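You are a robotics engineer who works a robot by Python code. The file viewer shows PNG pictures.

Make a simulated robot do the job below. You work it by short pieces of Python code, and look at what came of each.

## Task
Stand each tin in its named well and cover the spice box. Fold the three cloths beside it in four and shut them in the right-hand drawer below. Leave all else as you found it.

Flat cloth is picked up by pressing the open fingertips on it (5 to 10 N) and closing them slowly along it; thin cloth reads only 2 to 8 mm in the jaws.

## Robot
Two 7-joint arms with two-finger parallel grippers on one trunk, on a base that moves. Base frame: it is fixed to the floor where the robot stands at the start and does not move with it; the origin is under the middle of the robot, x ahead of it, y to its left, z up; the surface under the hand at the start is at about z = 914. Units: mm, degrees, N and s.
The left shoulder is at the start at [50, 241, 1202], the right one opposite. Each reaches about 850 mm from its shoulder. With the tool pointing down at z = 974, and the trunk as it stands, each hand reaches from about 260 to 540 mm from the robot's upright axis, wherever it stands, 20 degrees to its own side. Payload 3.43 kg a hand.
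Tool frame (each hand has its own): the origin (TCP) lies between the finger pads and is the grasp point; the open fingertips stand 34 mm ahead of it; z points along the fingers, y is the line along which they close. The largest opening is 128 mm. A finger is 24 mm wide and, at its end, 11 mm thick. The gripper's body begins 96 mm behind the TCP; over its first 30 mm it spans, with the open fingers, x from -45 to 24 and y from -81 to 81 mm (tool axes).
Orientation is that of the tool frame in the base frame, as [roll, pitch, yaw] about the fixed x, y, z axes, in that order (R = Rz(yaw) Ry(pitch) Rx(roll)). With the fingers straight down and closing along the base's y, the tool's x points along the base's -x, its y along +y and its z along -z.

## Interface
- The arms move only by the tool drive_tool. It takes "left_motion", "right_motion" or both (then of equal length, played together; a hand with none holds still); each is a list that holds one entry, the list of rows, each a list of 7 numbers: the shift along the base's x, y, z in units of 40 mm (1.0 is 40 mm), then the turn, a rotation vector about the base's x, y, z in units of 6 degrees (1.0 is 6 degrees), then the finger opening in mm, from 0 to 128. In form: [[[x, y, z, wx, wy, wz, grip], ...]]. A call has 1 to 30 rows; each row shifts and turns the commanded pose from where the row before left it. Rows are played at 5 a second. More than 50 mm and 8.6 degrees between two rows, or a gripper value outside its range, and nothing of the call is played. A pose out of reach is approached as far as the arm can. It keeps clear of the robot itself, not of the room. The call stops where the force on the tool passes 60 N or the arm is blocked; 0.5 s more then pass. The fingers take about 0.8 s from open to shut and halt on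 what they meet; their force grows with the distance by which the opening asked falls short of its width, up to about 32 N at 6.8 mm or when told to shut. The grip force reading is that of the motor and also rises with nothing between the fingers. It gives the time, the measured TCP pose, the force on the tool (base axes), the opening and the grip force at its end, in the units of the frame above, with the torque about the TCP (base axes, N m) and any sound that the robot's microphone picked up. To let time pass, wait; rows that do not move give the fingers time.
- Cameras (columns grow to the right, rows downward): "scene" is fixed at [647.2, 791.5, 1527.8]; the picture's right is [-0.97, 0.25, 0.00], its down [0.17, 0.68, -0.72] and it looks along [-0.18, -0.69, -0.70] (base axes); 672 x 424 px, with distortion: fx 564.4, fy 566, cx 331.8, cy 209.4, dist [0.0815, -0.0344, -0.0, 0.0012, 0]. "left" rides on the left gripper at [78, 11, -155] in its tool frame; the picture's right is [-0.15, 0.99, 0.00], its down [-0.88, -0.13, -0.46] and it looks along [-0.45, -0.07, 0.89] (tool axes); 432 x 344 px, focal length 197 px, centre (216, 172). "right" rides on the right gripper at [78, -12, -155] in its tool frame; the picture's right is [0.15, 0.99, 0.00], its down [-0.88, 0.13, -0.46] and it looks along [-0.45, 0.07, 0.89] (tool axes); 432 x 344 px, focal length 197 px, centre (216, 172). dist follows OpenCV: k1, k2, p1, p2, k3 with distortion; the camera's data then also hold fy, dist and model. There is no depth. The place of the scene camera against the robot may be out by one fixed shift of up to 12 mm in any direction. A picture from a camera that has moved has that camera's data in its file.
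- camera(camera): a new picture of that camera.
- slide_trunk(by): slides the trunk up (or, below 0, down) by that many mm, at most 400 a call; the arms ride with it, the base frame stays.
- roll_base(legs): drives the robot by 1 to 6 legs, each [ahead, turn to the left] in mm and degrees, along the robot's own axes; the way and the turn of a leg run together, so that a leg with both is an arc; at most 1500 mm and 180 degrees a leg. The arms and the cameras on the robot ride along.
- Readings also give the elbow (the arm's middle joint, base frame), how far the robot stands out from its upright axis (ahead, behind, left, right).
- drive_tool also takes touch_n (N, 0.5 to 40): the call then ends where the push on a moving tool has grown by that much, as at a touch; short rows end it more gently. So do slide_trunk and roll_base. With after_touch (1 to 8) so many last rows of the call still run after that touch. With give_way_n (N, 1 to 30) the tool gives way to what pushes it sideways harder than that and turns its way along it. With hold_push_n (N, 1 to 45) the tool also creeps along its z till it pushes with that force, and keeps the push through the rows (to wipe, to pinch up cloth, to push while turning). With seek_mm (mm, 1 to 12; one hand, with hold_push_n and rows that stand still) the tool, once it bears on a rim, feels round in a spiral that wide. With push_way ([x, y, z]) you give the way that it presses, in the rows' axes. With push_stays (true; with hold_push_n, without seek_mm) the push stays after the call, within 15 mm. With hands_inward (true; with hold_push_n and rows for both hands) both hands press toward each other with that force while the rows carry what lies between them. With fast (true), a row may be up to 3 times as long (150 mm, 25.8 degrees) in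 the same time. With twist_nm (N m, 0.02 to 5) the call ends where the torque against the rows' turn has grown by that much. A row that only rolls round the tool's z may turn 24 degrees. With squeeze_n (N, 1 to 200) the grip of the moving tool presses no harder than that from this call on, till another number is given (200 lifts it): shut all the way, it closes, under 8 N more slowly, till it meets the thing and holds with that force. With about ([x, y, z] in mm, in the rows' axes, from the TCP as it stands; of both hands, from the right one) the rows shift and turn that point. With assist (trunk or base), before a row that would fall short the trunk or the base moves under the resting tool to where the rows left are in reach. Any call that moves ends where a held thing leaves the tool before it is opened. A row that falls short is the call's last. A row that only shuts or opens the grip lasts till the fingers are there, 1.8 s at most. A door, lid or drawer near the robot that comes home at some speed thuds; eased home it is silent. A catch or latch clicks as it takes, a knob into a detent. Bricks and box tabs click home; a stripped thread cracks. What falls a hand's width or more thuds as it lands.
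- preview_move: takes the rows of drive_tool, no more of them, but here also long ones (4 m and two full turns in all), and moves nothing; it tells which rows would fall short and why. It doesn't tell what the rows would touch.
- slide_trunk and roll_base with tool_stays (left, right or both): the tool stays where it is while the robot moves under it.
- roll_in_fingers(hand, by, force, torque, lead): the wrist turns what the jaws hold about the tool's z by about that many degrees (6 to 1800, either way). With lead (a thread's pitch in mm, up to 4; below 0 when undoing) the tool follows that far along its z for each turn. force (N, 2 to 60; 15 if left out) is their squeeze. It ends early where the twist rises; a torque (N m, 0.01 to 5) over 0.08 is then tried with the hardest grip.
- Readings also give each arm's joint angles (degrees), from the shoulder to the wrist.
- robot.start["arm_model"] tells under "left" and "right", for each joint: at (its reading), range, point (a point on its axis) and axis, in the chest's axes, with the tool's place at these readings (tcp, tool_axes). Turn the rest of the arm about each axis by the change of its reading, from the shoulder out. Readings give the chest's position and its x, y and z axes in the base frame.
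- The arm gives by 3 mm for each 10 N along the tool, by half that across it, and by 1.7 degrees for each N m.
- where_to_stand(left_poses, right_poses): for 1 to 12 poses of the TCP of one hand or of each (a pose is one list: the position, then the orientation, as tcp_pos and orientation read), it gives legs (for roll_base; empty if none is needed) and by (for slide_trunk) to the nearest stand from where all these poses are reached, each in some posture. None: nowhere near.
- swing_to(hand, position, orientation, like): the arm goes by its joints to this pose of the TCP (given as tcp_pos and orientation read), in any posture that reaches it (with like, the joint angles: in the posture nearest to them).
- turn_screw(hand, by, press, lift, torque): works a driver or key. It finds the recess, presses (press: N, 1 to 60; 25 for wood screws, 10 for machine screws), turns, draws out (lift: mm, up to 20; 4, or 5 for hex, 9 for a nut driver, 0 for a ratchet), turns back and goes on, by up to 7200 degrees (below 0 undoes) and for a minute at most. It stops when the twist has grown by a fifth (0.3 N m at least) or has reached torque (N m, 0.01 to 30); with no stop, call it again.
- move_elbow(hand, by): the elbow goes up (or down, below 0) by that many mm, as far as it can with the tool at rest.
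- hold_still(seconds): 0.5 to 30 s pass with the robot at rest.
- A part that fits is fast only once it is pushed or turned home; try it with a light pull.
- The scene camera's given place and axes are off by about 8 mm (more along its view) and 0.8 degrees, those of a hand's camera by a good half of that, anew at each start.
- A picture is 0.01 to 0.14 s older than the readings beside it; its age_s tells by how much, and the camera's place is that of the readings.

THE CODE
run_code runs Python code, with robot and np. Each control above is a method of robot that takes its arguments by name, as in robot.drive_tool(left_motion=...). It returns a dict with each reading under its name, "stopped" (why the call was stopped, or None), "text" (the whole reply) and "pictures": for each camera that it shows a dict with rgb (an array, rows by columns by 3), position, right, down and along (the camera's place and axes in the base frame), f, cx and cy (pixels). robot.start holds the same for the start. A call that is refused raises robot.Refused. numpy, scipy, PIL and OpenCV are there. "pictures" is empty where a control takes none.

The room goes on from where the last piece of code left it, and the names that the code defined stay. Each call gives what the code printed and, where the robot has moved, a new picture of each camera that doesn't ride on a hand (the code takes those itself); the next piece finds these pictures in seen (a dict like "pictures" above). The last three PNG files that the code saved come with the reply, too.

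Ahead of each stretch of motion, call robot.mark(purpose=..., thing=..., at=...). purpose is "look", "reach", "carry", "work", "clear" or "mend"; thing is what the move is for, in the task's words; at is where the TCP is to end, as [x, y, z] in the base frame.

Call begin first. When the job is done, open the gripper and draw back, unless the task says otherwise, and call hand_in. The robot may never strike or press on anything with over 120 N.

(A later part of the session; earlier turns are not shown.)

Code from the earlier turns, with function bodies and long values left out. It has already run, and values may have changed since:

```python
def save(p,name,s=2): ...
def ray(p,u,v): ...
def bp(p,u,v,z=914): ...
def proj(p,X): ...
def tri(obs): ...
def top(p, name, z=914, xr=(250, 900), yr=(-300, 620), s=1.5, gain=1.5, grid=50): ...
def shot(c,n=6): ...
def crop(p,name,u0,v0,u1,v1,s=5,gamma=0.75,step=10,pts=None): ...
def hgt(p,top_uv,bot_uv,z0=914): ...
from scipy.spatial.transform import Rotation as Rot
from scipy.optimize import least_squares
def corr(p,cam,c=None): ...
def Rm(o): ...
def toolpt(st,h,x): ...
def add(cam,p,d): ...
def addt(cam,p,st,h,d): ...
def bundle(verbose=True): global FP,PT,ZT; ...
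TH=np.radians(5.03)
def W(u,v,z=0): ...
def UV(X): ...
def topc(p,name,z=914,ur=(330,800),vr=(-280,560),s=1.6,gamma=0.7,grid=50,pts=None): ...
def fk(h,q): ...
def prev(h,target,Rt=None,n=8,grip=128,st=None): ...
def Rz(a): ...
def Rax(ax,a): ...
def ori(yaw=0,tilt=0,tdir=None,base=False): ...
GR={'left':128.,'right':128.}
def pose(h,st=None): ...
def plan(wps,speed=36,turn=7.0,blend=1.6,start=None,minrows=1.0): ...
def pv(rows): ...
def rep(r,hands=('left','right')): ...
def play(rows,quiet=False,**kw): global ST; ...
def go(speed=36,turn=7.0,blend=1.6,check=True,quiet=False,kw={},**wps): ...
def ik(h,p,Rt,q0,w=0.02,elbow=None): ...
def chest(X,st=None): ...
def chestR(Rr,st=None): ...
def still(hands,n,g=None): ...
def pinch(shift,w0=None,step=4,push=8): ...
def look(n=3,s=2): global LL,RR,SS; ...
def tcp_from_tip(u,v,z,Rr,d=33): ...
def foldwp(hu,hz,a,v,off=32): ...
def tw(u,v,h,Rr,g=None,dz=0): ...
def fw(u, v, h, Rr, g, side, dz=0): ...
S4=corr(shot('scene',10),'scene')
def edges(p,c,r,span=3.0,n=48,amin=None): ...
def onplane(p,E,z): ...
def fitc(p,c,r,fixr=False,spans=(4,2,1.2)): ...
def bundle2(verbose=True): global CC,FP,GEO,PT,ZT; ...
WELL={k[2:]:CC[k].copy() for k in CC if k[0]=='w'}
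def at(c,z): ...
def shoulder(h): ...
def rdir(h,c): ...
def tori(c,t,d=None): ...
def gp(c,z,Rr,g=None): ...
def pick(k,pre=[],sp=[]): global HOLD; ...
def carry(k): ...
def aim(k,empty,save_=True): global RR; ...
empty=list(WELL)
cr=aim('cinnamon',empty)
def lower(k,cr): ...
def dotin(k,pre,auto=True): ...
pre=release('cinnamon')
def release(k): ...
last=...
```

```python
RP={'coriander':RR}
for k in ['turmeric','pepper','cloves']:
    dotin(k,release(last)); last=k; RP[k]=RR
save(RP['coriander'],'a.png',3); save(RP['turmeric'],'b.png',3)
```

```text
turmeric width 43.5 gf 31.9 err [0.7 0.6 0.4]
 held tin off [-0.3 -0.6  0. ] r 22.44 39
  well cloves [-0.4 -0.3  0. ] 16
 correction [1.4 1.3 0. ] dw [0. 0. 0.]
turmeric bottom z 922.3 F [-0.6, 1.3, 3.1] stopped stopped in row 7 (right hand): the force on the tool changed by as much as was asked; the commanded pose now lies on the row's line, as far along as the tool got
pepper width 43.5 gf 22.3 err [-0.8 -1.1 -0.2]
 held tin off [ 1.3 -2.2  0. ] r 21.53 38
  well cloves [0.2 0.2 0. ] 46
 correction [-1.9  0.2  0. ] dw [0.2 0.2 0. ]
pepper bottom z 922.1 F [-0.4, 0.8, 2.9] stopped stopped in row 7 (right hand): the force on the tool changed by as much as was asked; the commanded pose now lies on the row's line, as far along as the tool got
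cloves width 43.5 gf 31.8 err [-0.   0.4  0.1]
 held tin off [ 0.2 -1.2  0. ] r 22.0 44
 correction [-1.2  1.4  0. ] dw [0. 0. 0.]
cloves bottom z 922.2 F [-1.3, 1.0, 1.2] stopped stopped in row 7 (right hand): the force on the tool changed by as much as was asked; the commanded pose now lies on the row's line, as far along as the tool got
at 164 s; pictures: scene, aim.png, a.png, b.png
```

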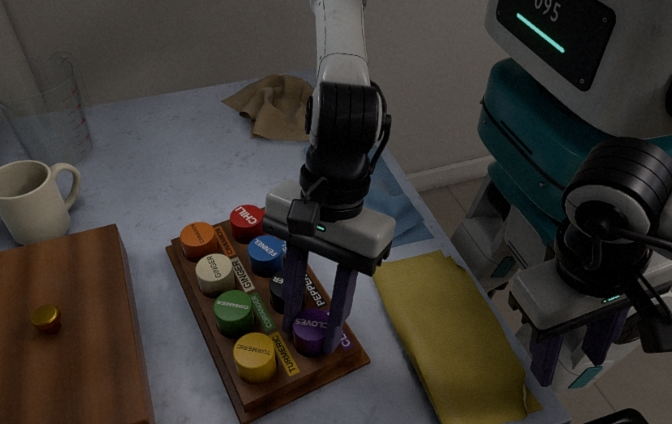

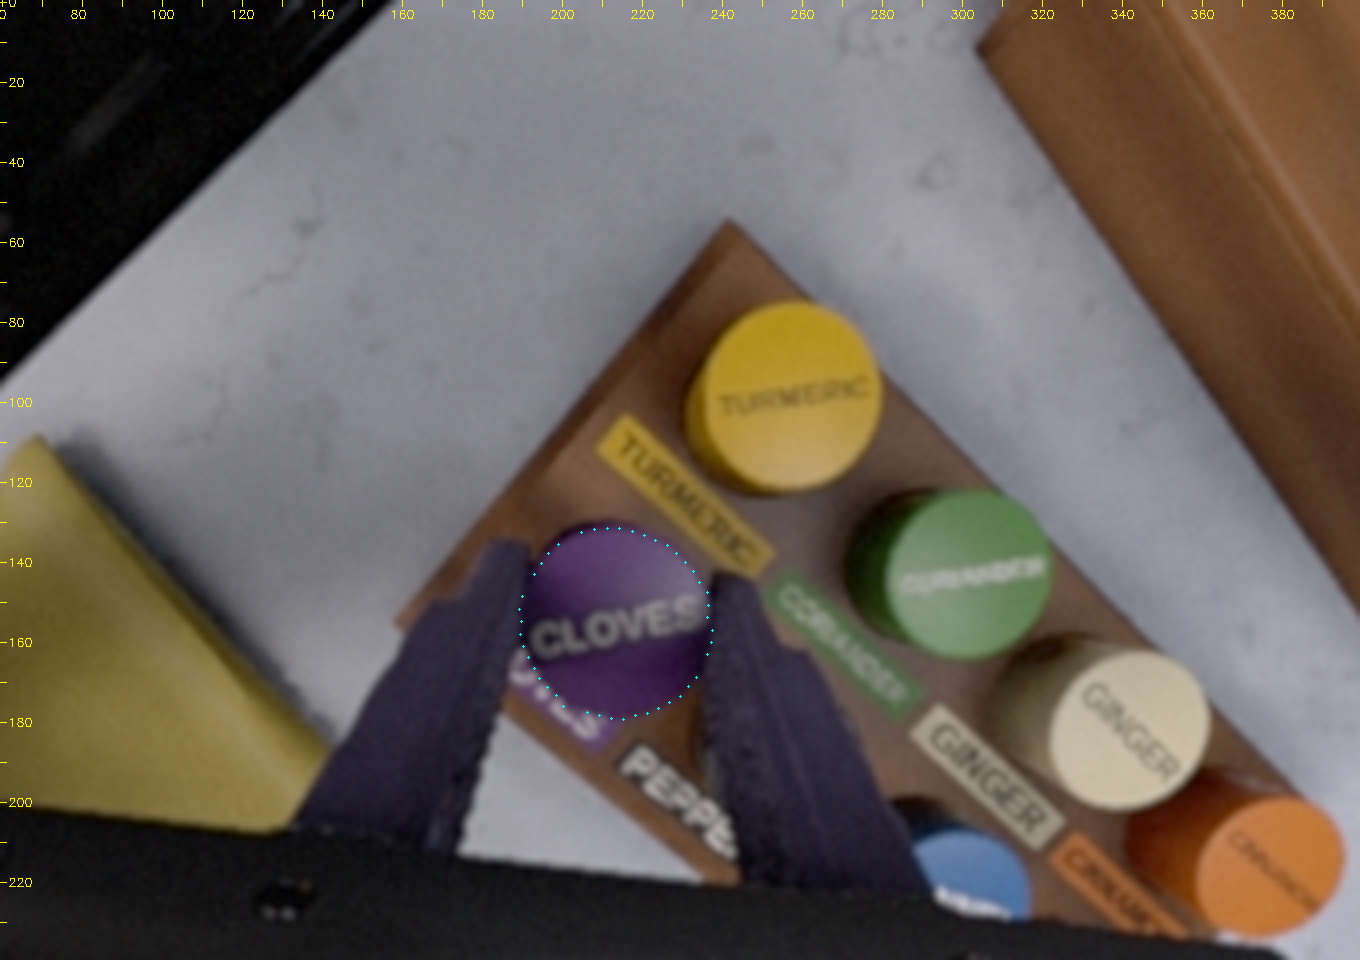

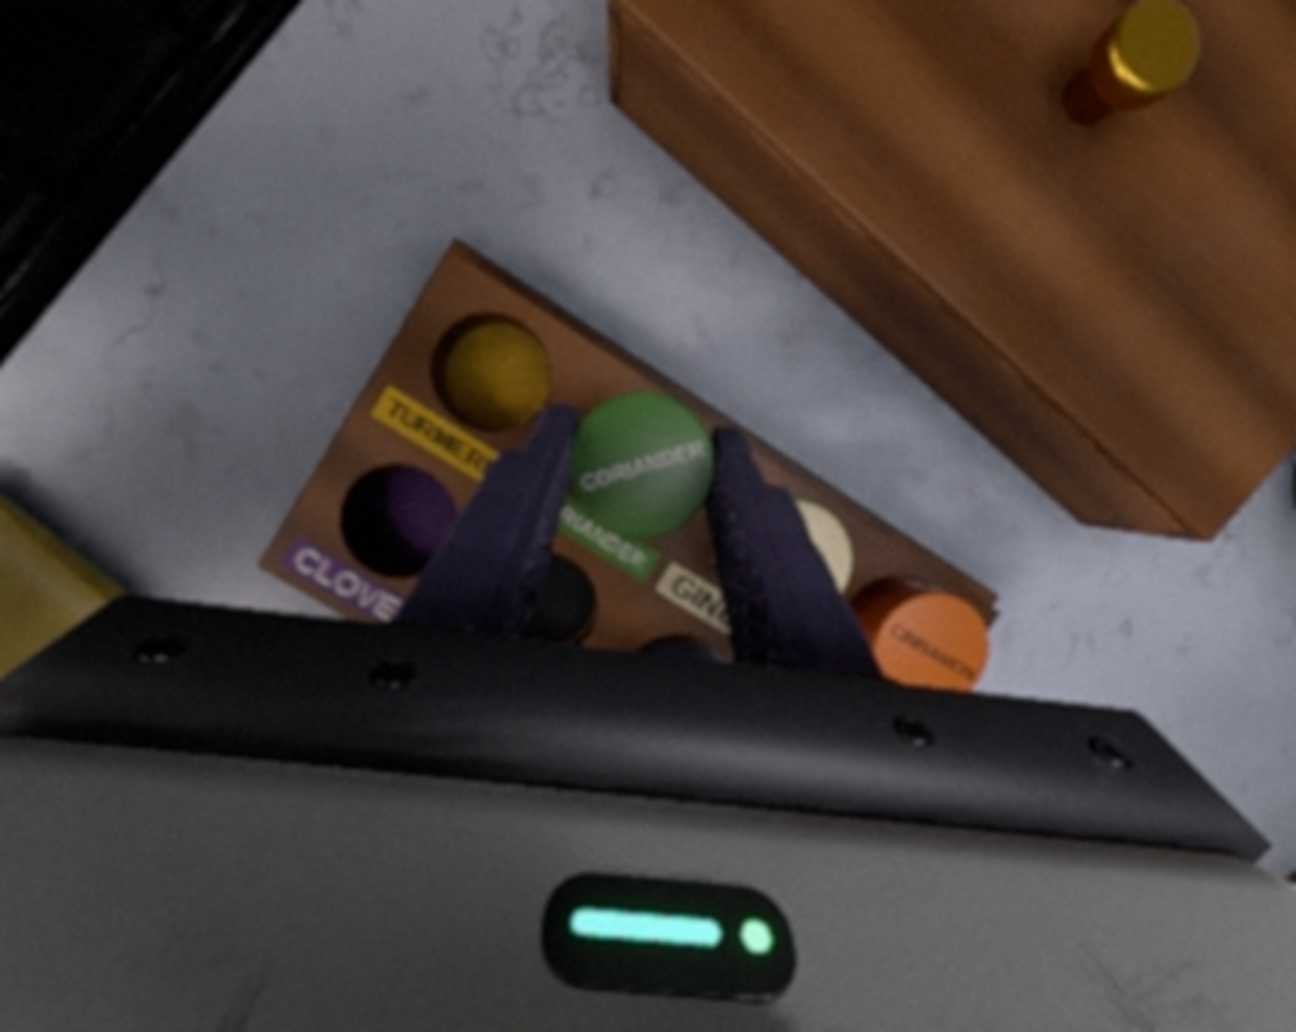

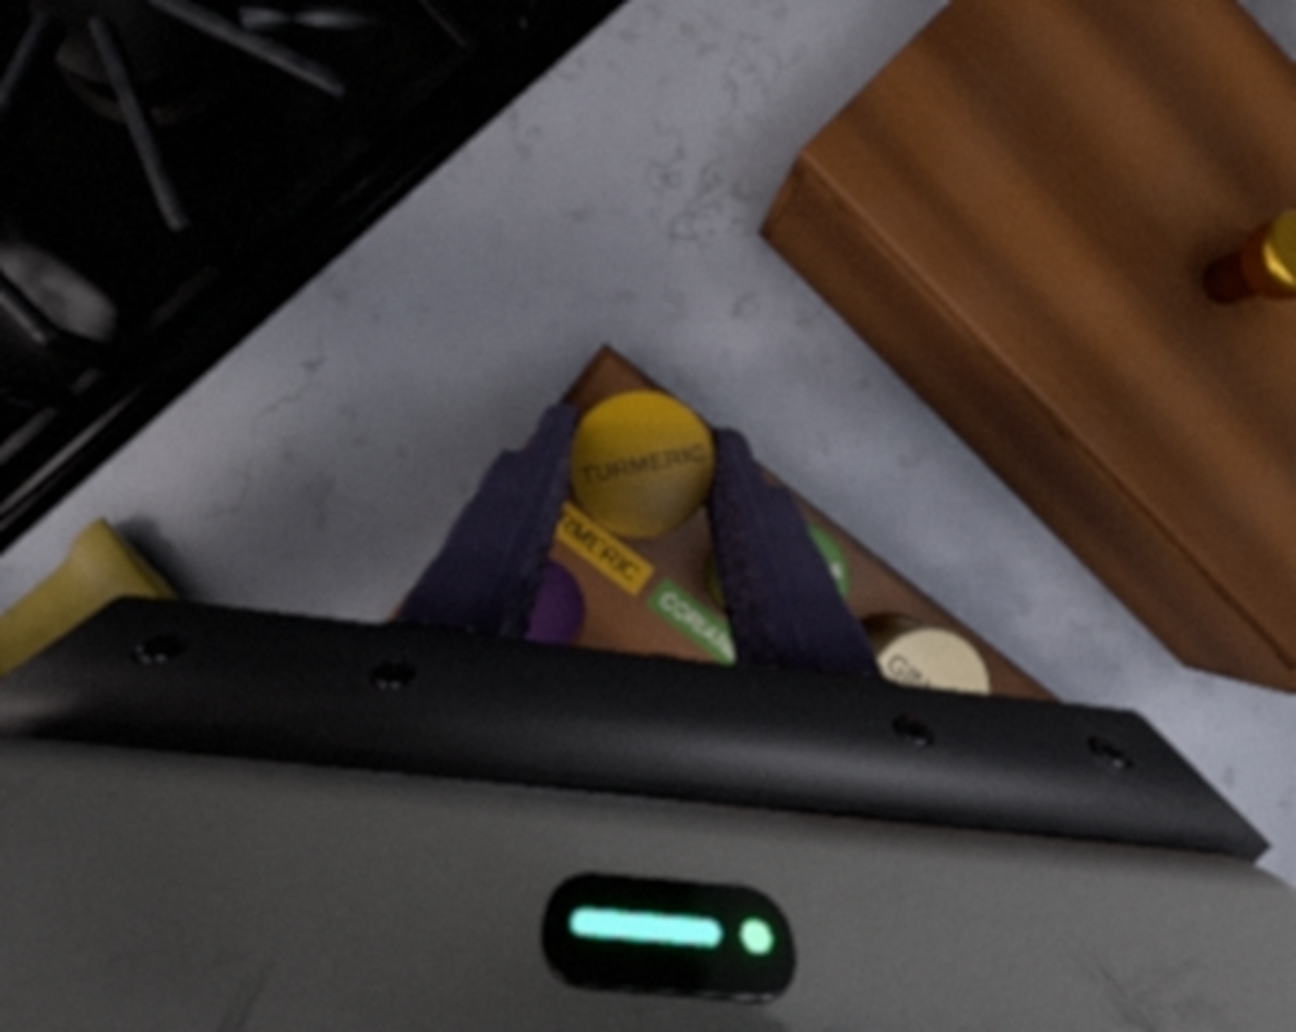

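```python
S4=corr(S4,'scene'); A,B=RP['coriander'],RP['turmeric']
def T(*o): X,e=tri(list(o)); return UV(X),e
print('NL bottom',UV(bp(A,203.8,32.8,914)),UV(bp(B,253.2,76.8,914)))
print('NR bottom',UV(bp(A,360.5,173.5,914)),UV(bp(B,393.8,220.5,914)),UV(bp(S4,126.5,255,914)))
print('NR top',T((A,403.5,179.8),(S4,115,223)))
print('NL top',T((B,267.2,49.5),(S4,147,416)))
print('knob top',T((A,385.2,14.5),(S4,44,314.5)))
print('knob base',T((A,361.8,32.5),(B,408,92.5),(S4,51,325.5)))
for z in [976,978]: print(z,'right edge',UV(bp(S4,0,251,z)),'far edge',UV(bp(B,411.5,0,z)),UV(bp(B,431.5,21,z)),'left edge',UV(bp(B,316,0,z)))
blk=[bp(S4,*uv,940) for uv in [(170.5,239.5),(243.5,404),(360.5,349.5),(268,206)]]; print('block',UV(np.array(blk)))
print([round(np.linalg.norm(blk[i]-blk[i-1]),1) for i in range(4)],UV(np.mean(blk,0)))
print('block in A',UV(bp(A,151.2,79,940)),UV(bp(A,86,187.5,940)),UV(bp(A,331.5,197.5,940)))
for z in [920,922]: print('plate',z,[UV(bp(S4,*uv,z)) for uv in [(165,247),(241,423),(370,360)]])
topc(S4,'a.png',z=977,ur=(780,1000),vr=(110,450),s=4,grid=20)
crop(S4,'b.png',15,290,85,350,s=12); crop(A,'c.png',340,0,420,60,s=12)
```

```text
NL bottom [805.8 423.3 914. ] [806.7 423.4 914. ]
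NR bottom [817.7 136.  914. ] [817.9 136.  914. ] [813.6 139.9 914. ]
NR top (array([812.7, 142.6, 981.2]), [1.1, 1.1])
NL top (array([802.2, 423.2, 978.3]), [1.2, 1.2])
knob top (array([ 889.1,  284.3, 1002.9]), [0.9, 0.9])
knob base (array([888.3, 284.2, 979.8]), [0.9, 0.8, 0.7])
976 right edge [948.8 143.  976. ] far edge [968.  355.2 976. ] [970.2 322.4 976. ] left edge [882.7 426.8 976. ]
978 right edge [947.9 145.1 978. ] far edge [965.1 355.4 978. ] [967.2 322.9 978. ] left edge [880.5 426.3 978. ]
block [[750.9 156.2 940. ]
 [709.3 423.3 940. ]
 [566.9 403.  940. ]
 [607.7 135.2 940. ]]
[np.float64(144.7), np.float64(270.3), np.float64(143.9), np.float64(271.0)] [658.7 279.4 940. ]
block in A [715.2 424.7 940. ] [567.9 401.5 940. ] [757.5 161.7 940. ]
plate 920 [array([761.2, 148.1, 920. ]), array([716.2, 432.6, 920. ]), array([556.1, 408.3, 920. ])]
plate 922 [array([761.1, 150.1, 922. ]), array([716.2, 433.6, 922. ]), array([556.6, 409.4, 922. ])]
at 164 s; pictures: a.png, b.png, c.png
```

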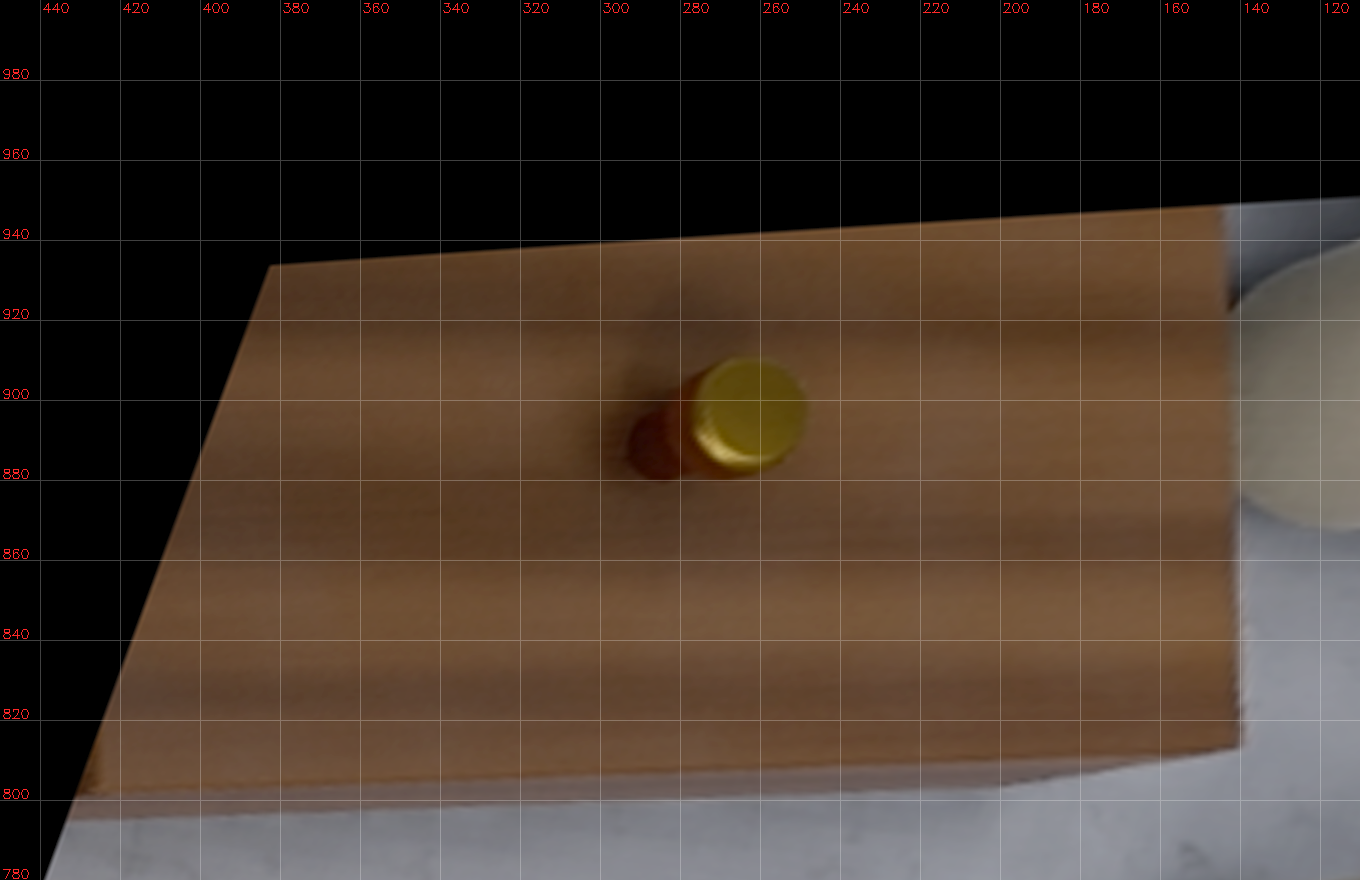

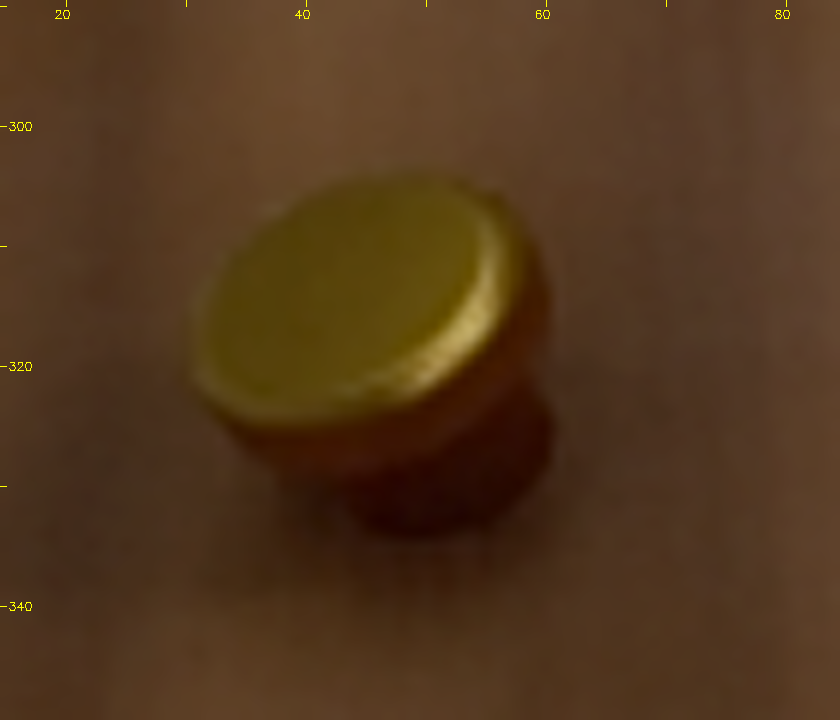

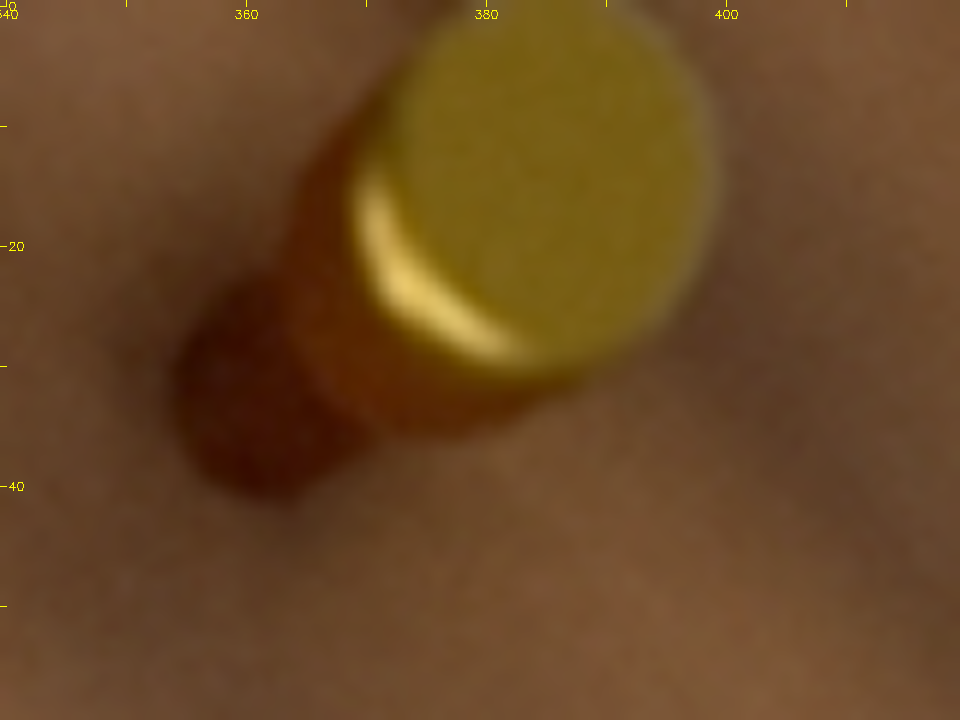

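```python
KN=W(888.6,284.2,998); dK=-10.; RK=ori(dK,40)
def kp(X,Rr,g=None): return (np.array(X)-Rr[:,2]*24,Rr,g)
pre=release('cloves')
robot.mark(purpose='reach',thing='knob of the spice box lid',at=kp(KN,RK)[0].tolist())
pl,Rl=pose('left')
go(right=[pre[0],(W(570,150,1075),ori(-125,5),52),(W(520,-70,1100),ori(-90),52),(W(520,-70,1100),)],
   left=[(pl+W(20,0,40),None,50),(W(520,480,1085),ori(-55,12,-10),55),kp(KN+W(-110,35,75),ori(dK,36),60),kp(KN+W(-32,6,38),RK,60)],speed=[26,38,38,30],turn=8)
look(4); save(LL,'a.png',3)
c,r,E=fitc(LL,W(888.6,284.2,1002),13); print(UV(c),r,len(E))
topc(LL,'b.png',z=978.5,ur=(780,1000),vr=(110,450),s=4,grid=20)
```

```text
t=169.7 stopped: None base [97.2, 207.2, 4.3] chest z 1199.6
  right uvz [ 519.7  -69.9 1100.5] ori [179.8, 0.1, 94.9] F [0.1, 0.2, 1.4] w 52.5 gf 0.0 q [114, 57, -93, 110, -72, 101, -36]
  left uvz [ 841.4  292.9 1054.7] ori [-179.8, 40.1, 175.3] F [0.5, 0.6, 1.1] w 58.8 gf 0.1 q [96, 19, -94, 64, 70, -59, 43]
  >> ["left joints allow a turn about the tool's z of: [210.0, -170.0]", "right joints allow a turn about the tool's z of: [210.0, -130.0]", 'stops so far: 1']
[ 890.3  284.6 1002. ] 14.205351846865685 33
at 170 s; pictures: scene, hands.png, a.png, b.png
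```

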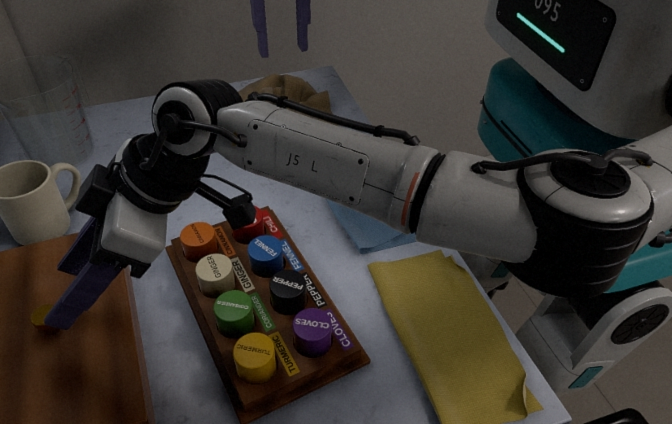

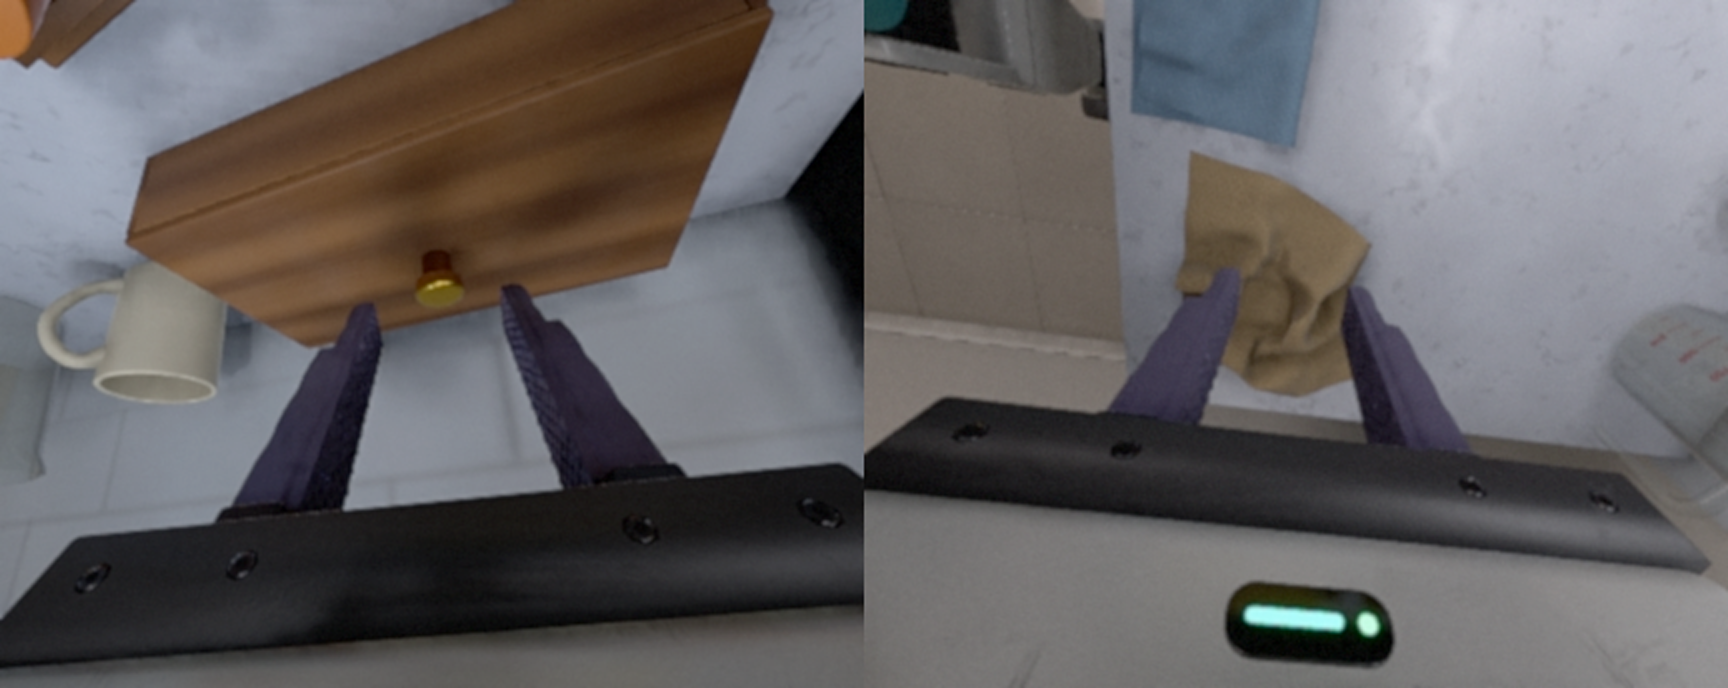

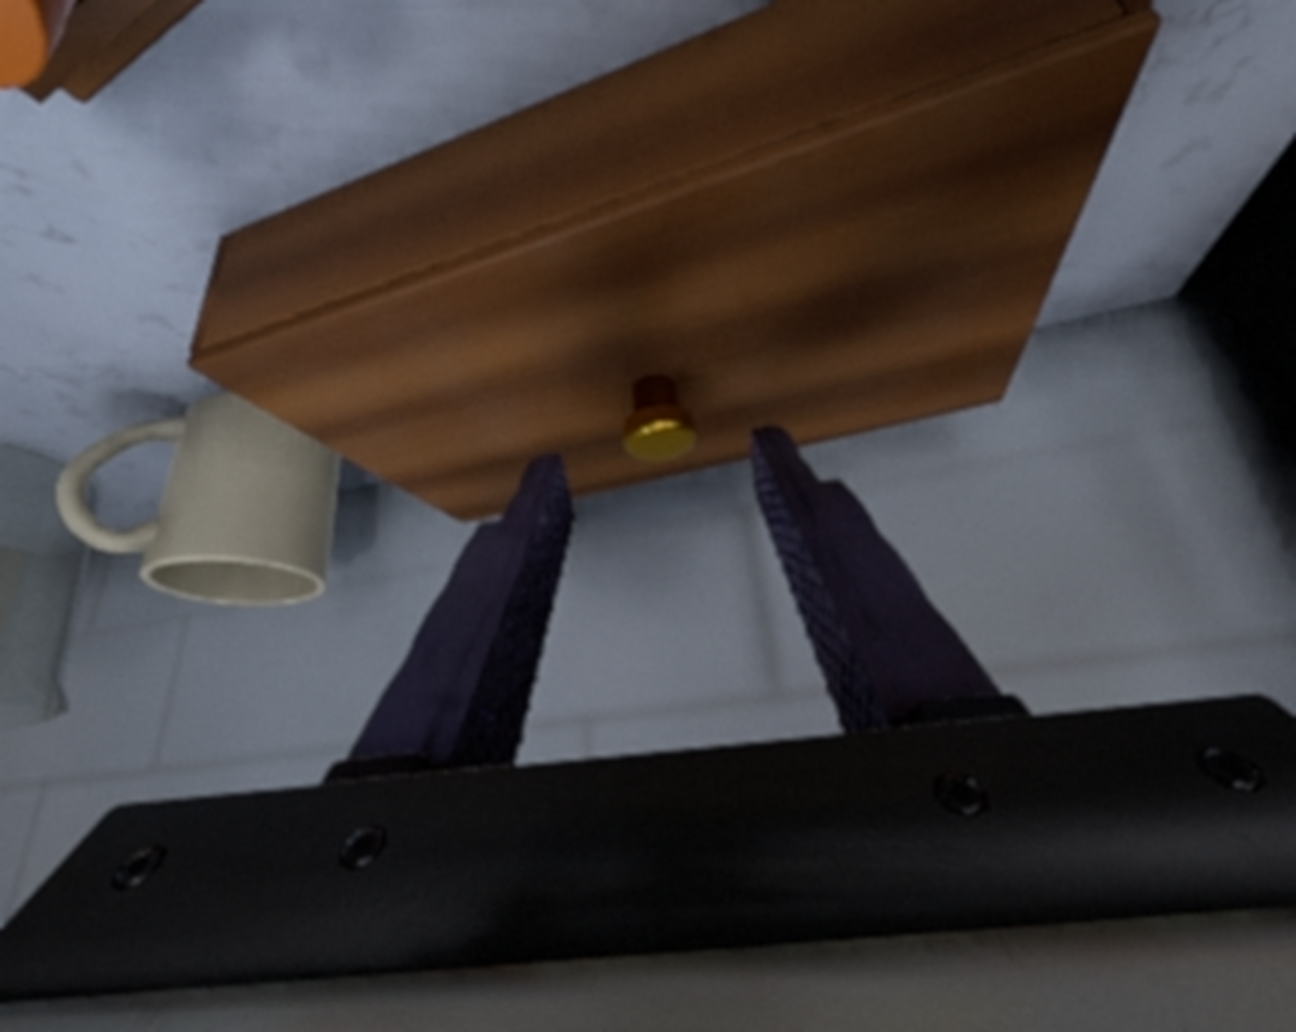

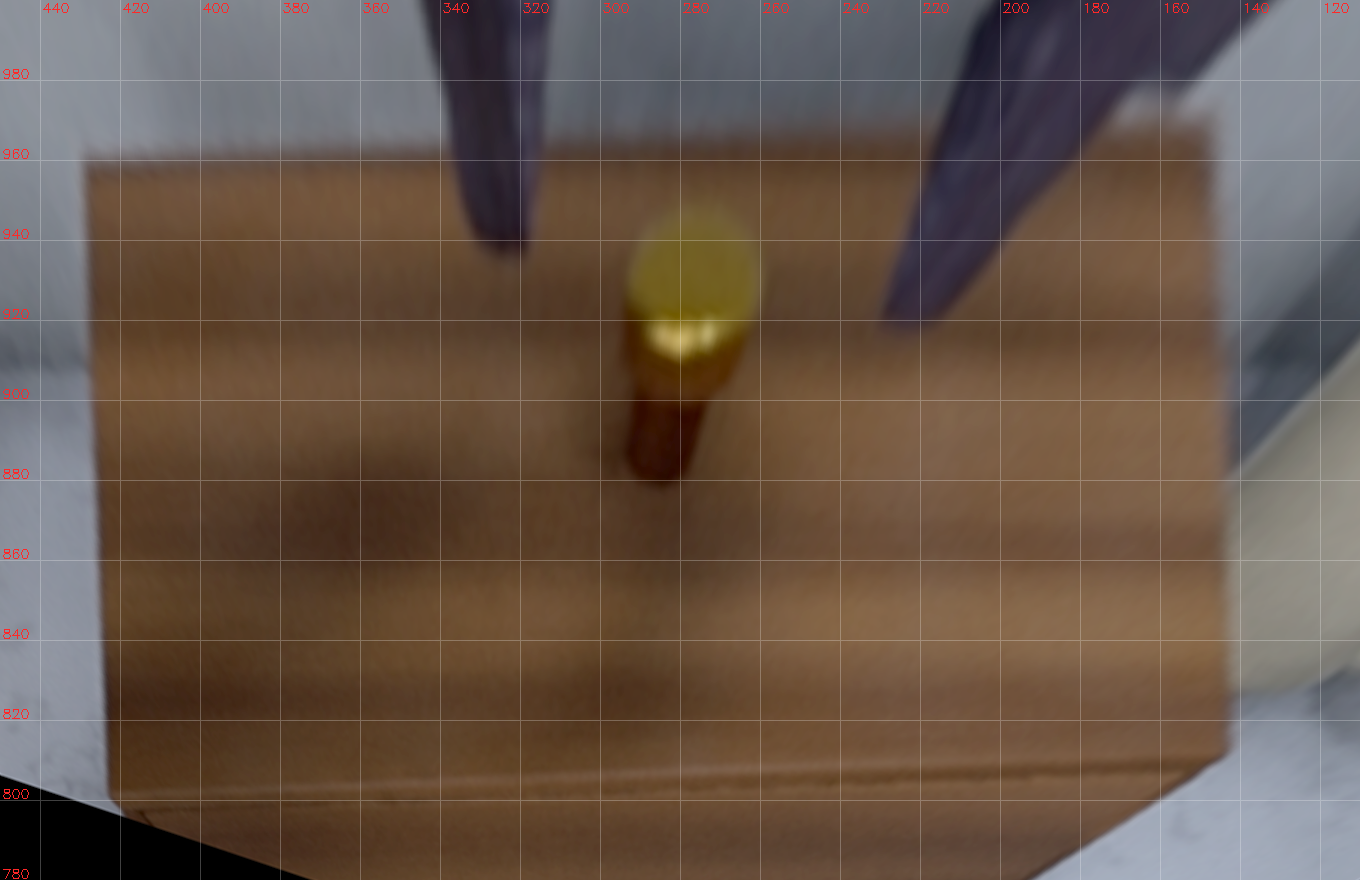

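```python
LLid=LL; Rtan=RR
print('NR bottom',UV(bp(LL,73.5,78.5,914)))
KN=W(887.8,284.8,998)
go(left=[kp(KN,RK,50)],speed=16,quiet=True)
r=play(still(['left'],1,12)); r=play(still(['left'],1,0),quiet=True) if r['left_grasp_force']<20 else r
p,Rr=pose('left'); LIDT=(Rr.T@(W(886.8,284.9,914)-p),Rr.T@Rz(np.degrees(TH)+2.3))
BOX=W(659.2,279.0,922); dy=8.76-2.3
robot.mark(purpose='carry',thing='lid onto the spice box',at=(p+BOX-W(886.8,284.9,914)).tolist())
def lidpose(C,yaw):
    Rl=Rz(np.degrees(TH)+yaw); Rt=Rl@LIDT[1].T; return (np.array(C)-Rt@LIDT[0],Rt,None)
go(left=[lidpose(W(886.8,284.9,935),2.3),lidpose(W(872,287,990),2.5),lidpose(at(BOX,990),8.76)],speed=[12,22,28],blend=1.6)
look(4); save(LL,'a.png',3); crop(SS,'b.png',120,150,420,424,s=4)
```

```text
NR bottom [815.3 137.8 914. ]
t=171.8 stopped: None base [97.2, 207.2, 4.3] chest z 1199.6
  left uvz [ 872.4  287.6 1016. ] ori [179.8, 39.8, 174.7] F [1.4, 1.1, 3.4] w 27.0 gf 32.2 q [91, 12, -93, 50, 71, -54, 35]
  >> ["left joints allow a turn about the tool's z of: [210.0, -140.0]", 'stops so far: 1']
t=175.1 stopped: None base [97.2, 207.2, 4.3] chest z 1199.6
  left uvz [ 644.   279.7 1092.1] ori [179.6, 40.0, -178.7] F [2.2, 2.1, -3.6] w 27.0 gf 31.1 q [106, 32, -93, 114, 65, -82, 82]
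  >> ["left joints allow a turn about the tool's z of: [260.0, -120.0]", 'stops so far: 1']
at 175 s; pictures: scene, hands.png, a.png, b.png
```

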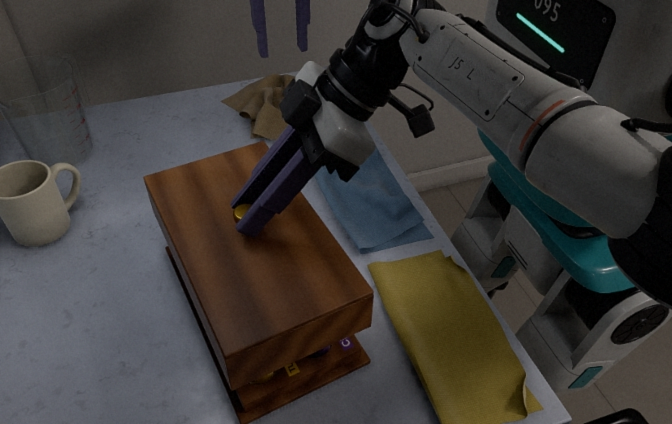

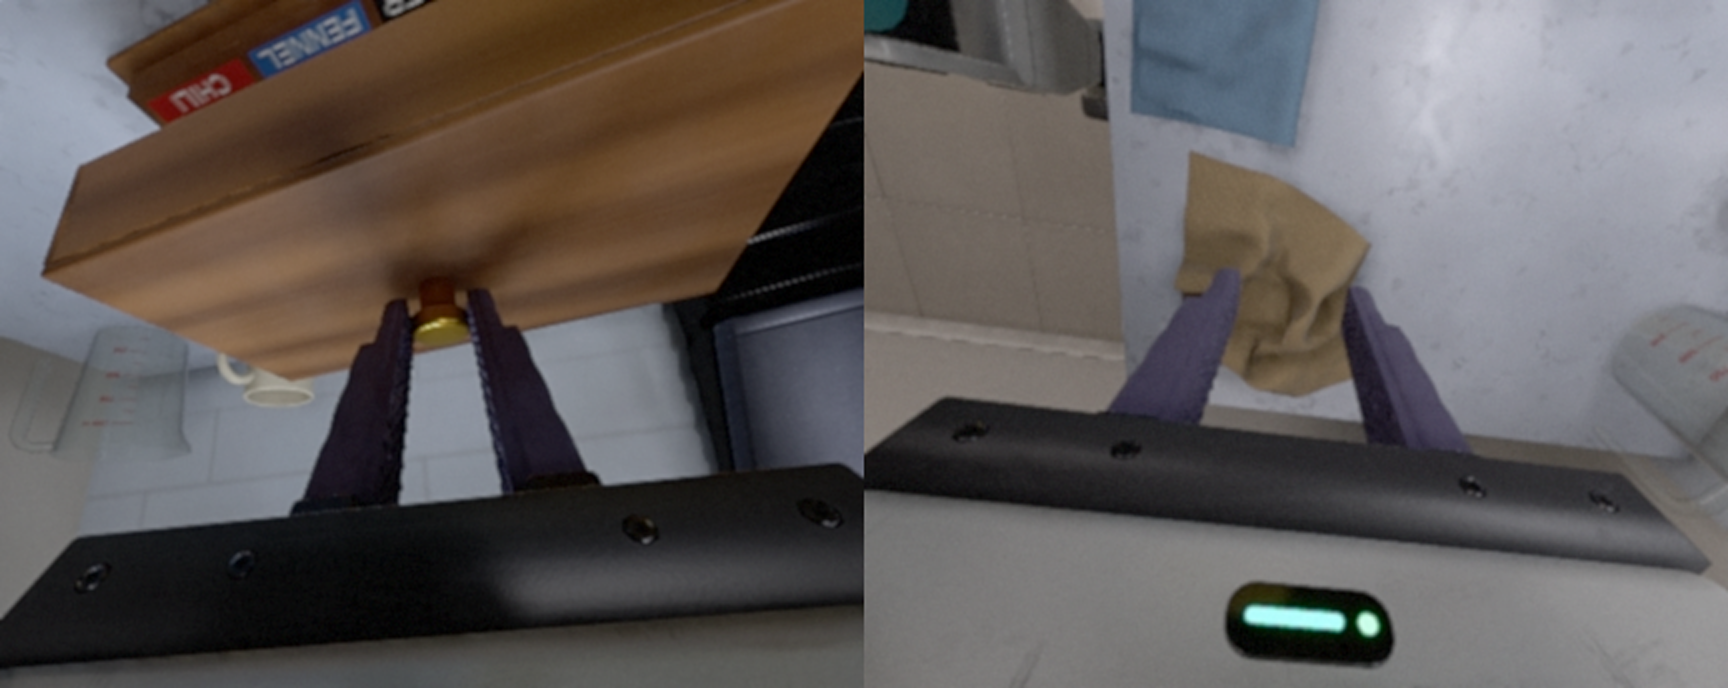

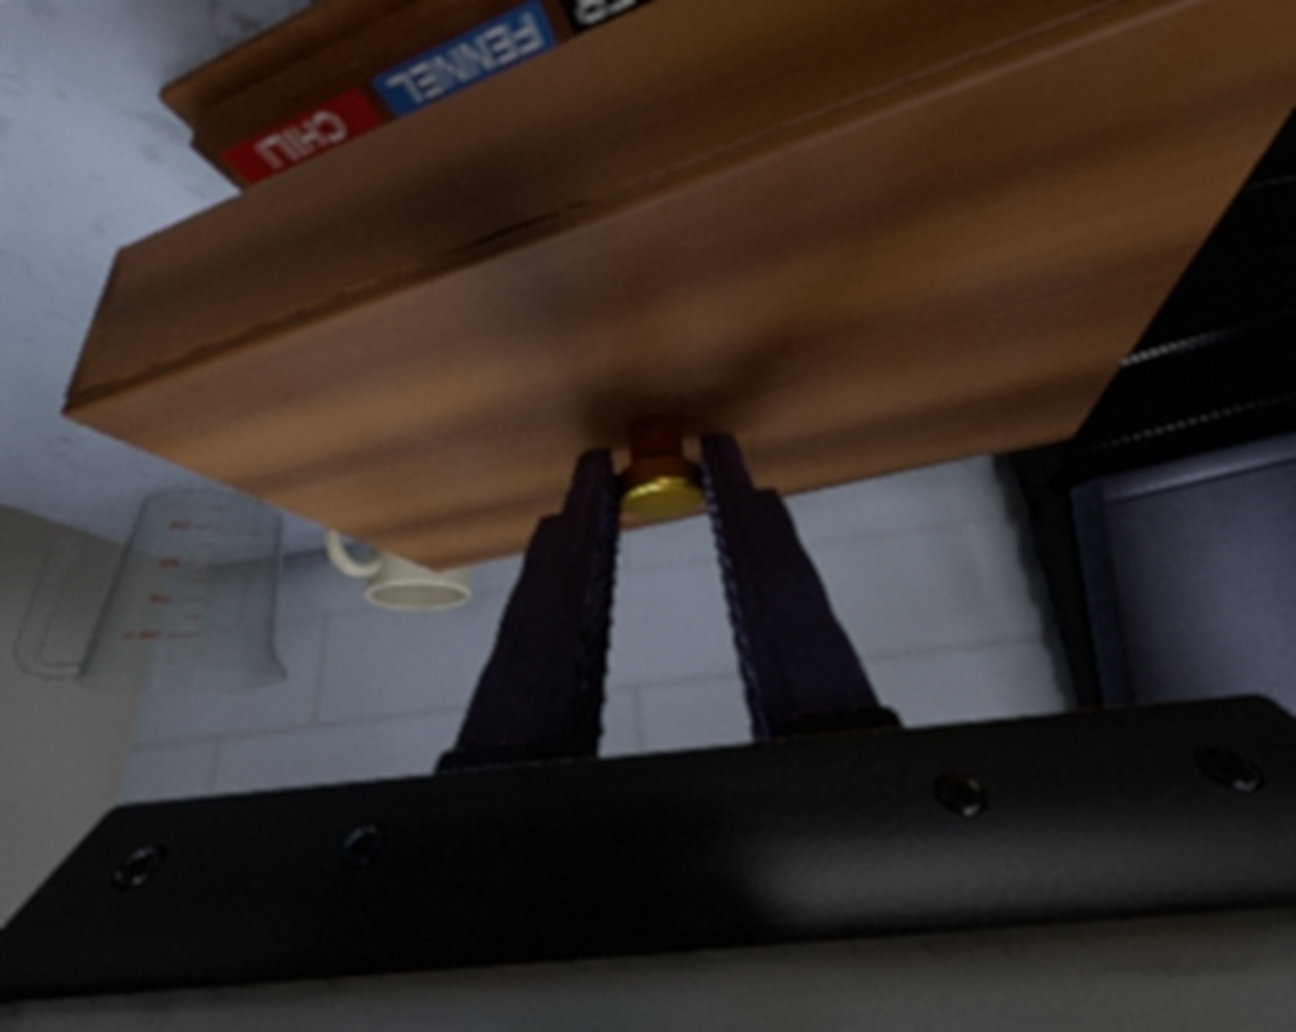

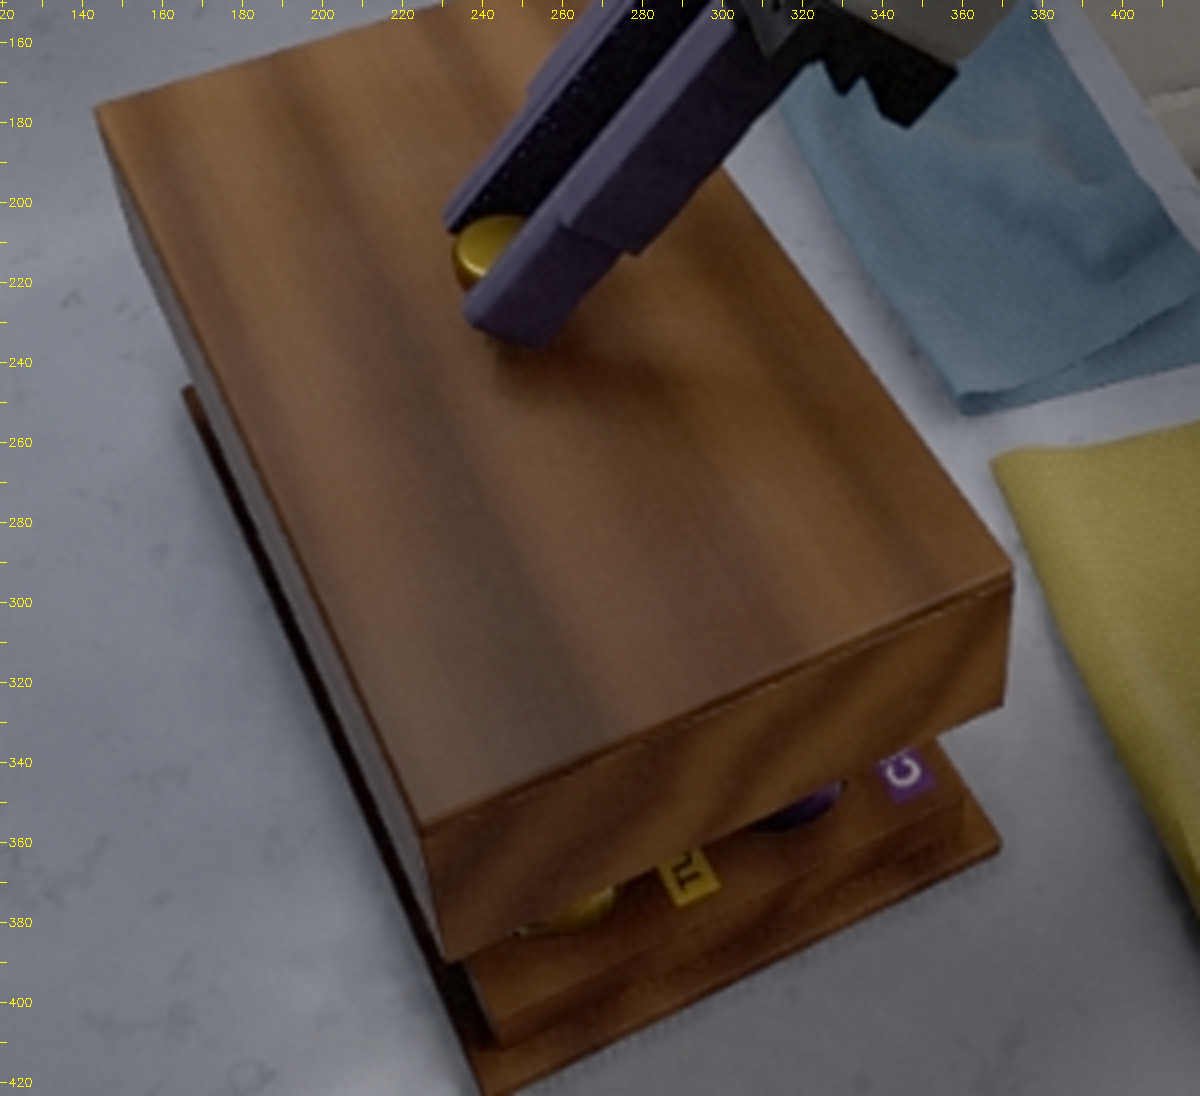

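```python
crop(SS,'a.png',240,125,290,165,s=12)
def fitbox(obs,x0):
    def res(x):
        Rl=Rz(np.degrees(TH)+x[3])@Rot.from_rotvec(np.radians([x[4],x[5],0])).as_matrix(); C=W(*x[:3])
        return np.concatenate([proj(p,C+Rl@np.array([a*x[6]/2,b*x[7]/2,c*x[8]]))-[u,v] for p,(a,b,c),u,v in obs])
    s=least_squares(res,x0); print('centre',s.x[:3],'yaw',round(s.x[3],2),'tilt',np.round(s.x[4:6],2).tolist(),'size',s.x[6:],'res',np.round(s.fun,1)); return s.x
ob=[(SS,(1,-1,1),143,176.3),(SS,(1,1,1),224.8,356),(SS,(-1,1,1),372.5,291),(SS,(1,1,0),231.5,390.5),(SS,(-1,1,0),370.3,326),
    (LL,(-1,-1,1),20.5,136.5),(LL,(-1,-1,0),39.2,82.5),(LL,(1,-1,1),145.5,189.8),(LL,(1,1,1),357.2,145.5)]
x=fitbox(ob,[659,279,990,8.7,0,0,160,285,64])
print('block NR in left',UV(bp(LL,63.5,47.2,940)),'scene',UV(blk[3]),' plate NR',UV(bp(LL,52.8,31.2,914)),UV(bp(LL,52.8,31.2,922)))
```

```text
centre [661.3 279.3 991. ] yaw 8.91 tilt [0.54, -0.62] size [160.2 287.5  60.3] res [-0.   0.4 -0.3  0.1  1.   0.3  0.1 -0.4 -0.1  0.1 -0.3  0.4  0.6  0.1 -0.5 -0.2 -0.4  0.1]
block NR in left [606.9 136.4 940. ] scene [607.7 135.2 940. ]  plate NR [603.3 121.  914. ] [599.6 126.8 922. ]
at 175 s; pictures: a.png
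```

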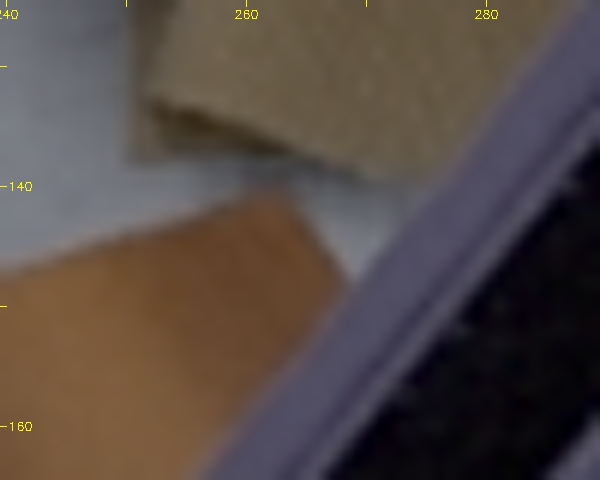

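```python
p,Rr=pose('left'); z0=p[2]
go(left=[(p+W(-2.5,0.4,-15),Rz(-0.1)@Rr),(p+W(-2.5,0.4,-42),)],speed=14,quiet=True)
r=robot.drive_tool(left_motion=[[[0,0,-4/40,0,0,0,GR['left']]]*8],touch_n=9); ST=r; rep(r,['left'])
print('lid bottom z',990-(z0-r['left_tcp_pos'][2]))
look(4); crop(SS,'b.png',120,150,420,424,s=4)
```

```text
t=178.7 stopped: stopped in row 8 (left hand): the force on the tool changed by as much as was asked; the commanded pose now lies on the row's line, as far along as the tool got base [97.2, 207.1, 4.3] chest z 1199.7
  left uvz [ 642.   280.2 1023.6] ori [179.8, 40.0, -179.1] F [2.3, 4.1, 2.9] w 27.0 gf 31.7 q [99, 32, -99, 116, 55, -79, 87]
  >> ["left joints allow a turn about the tool's z of: [280.0, -160.0]", 'stops so far: 1', "stopped in row 8 (left hand): the force on the tool changed by as much as was asked; the commanded pose now lies on the row's line, as far along as the tool got"]
lid bottom z 921.5000000000001
at 179 s; pictures: scene, hands.png, b.png
```

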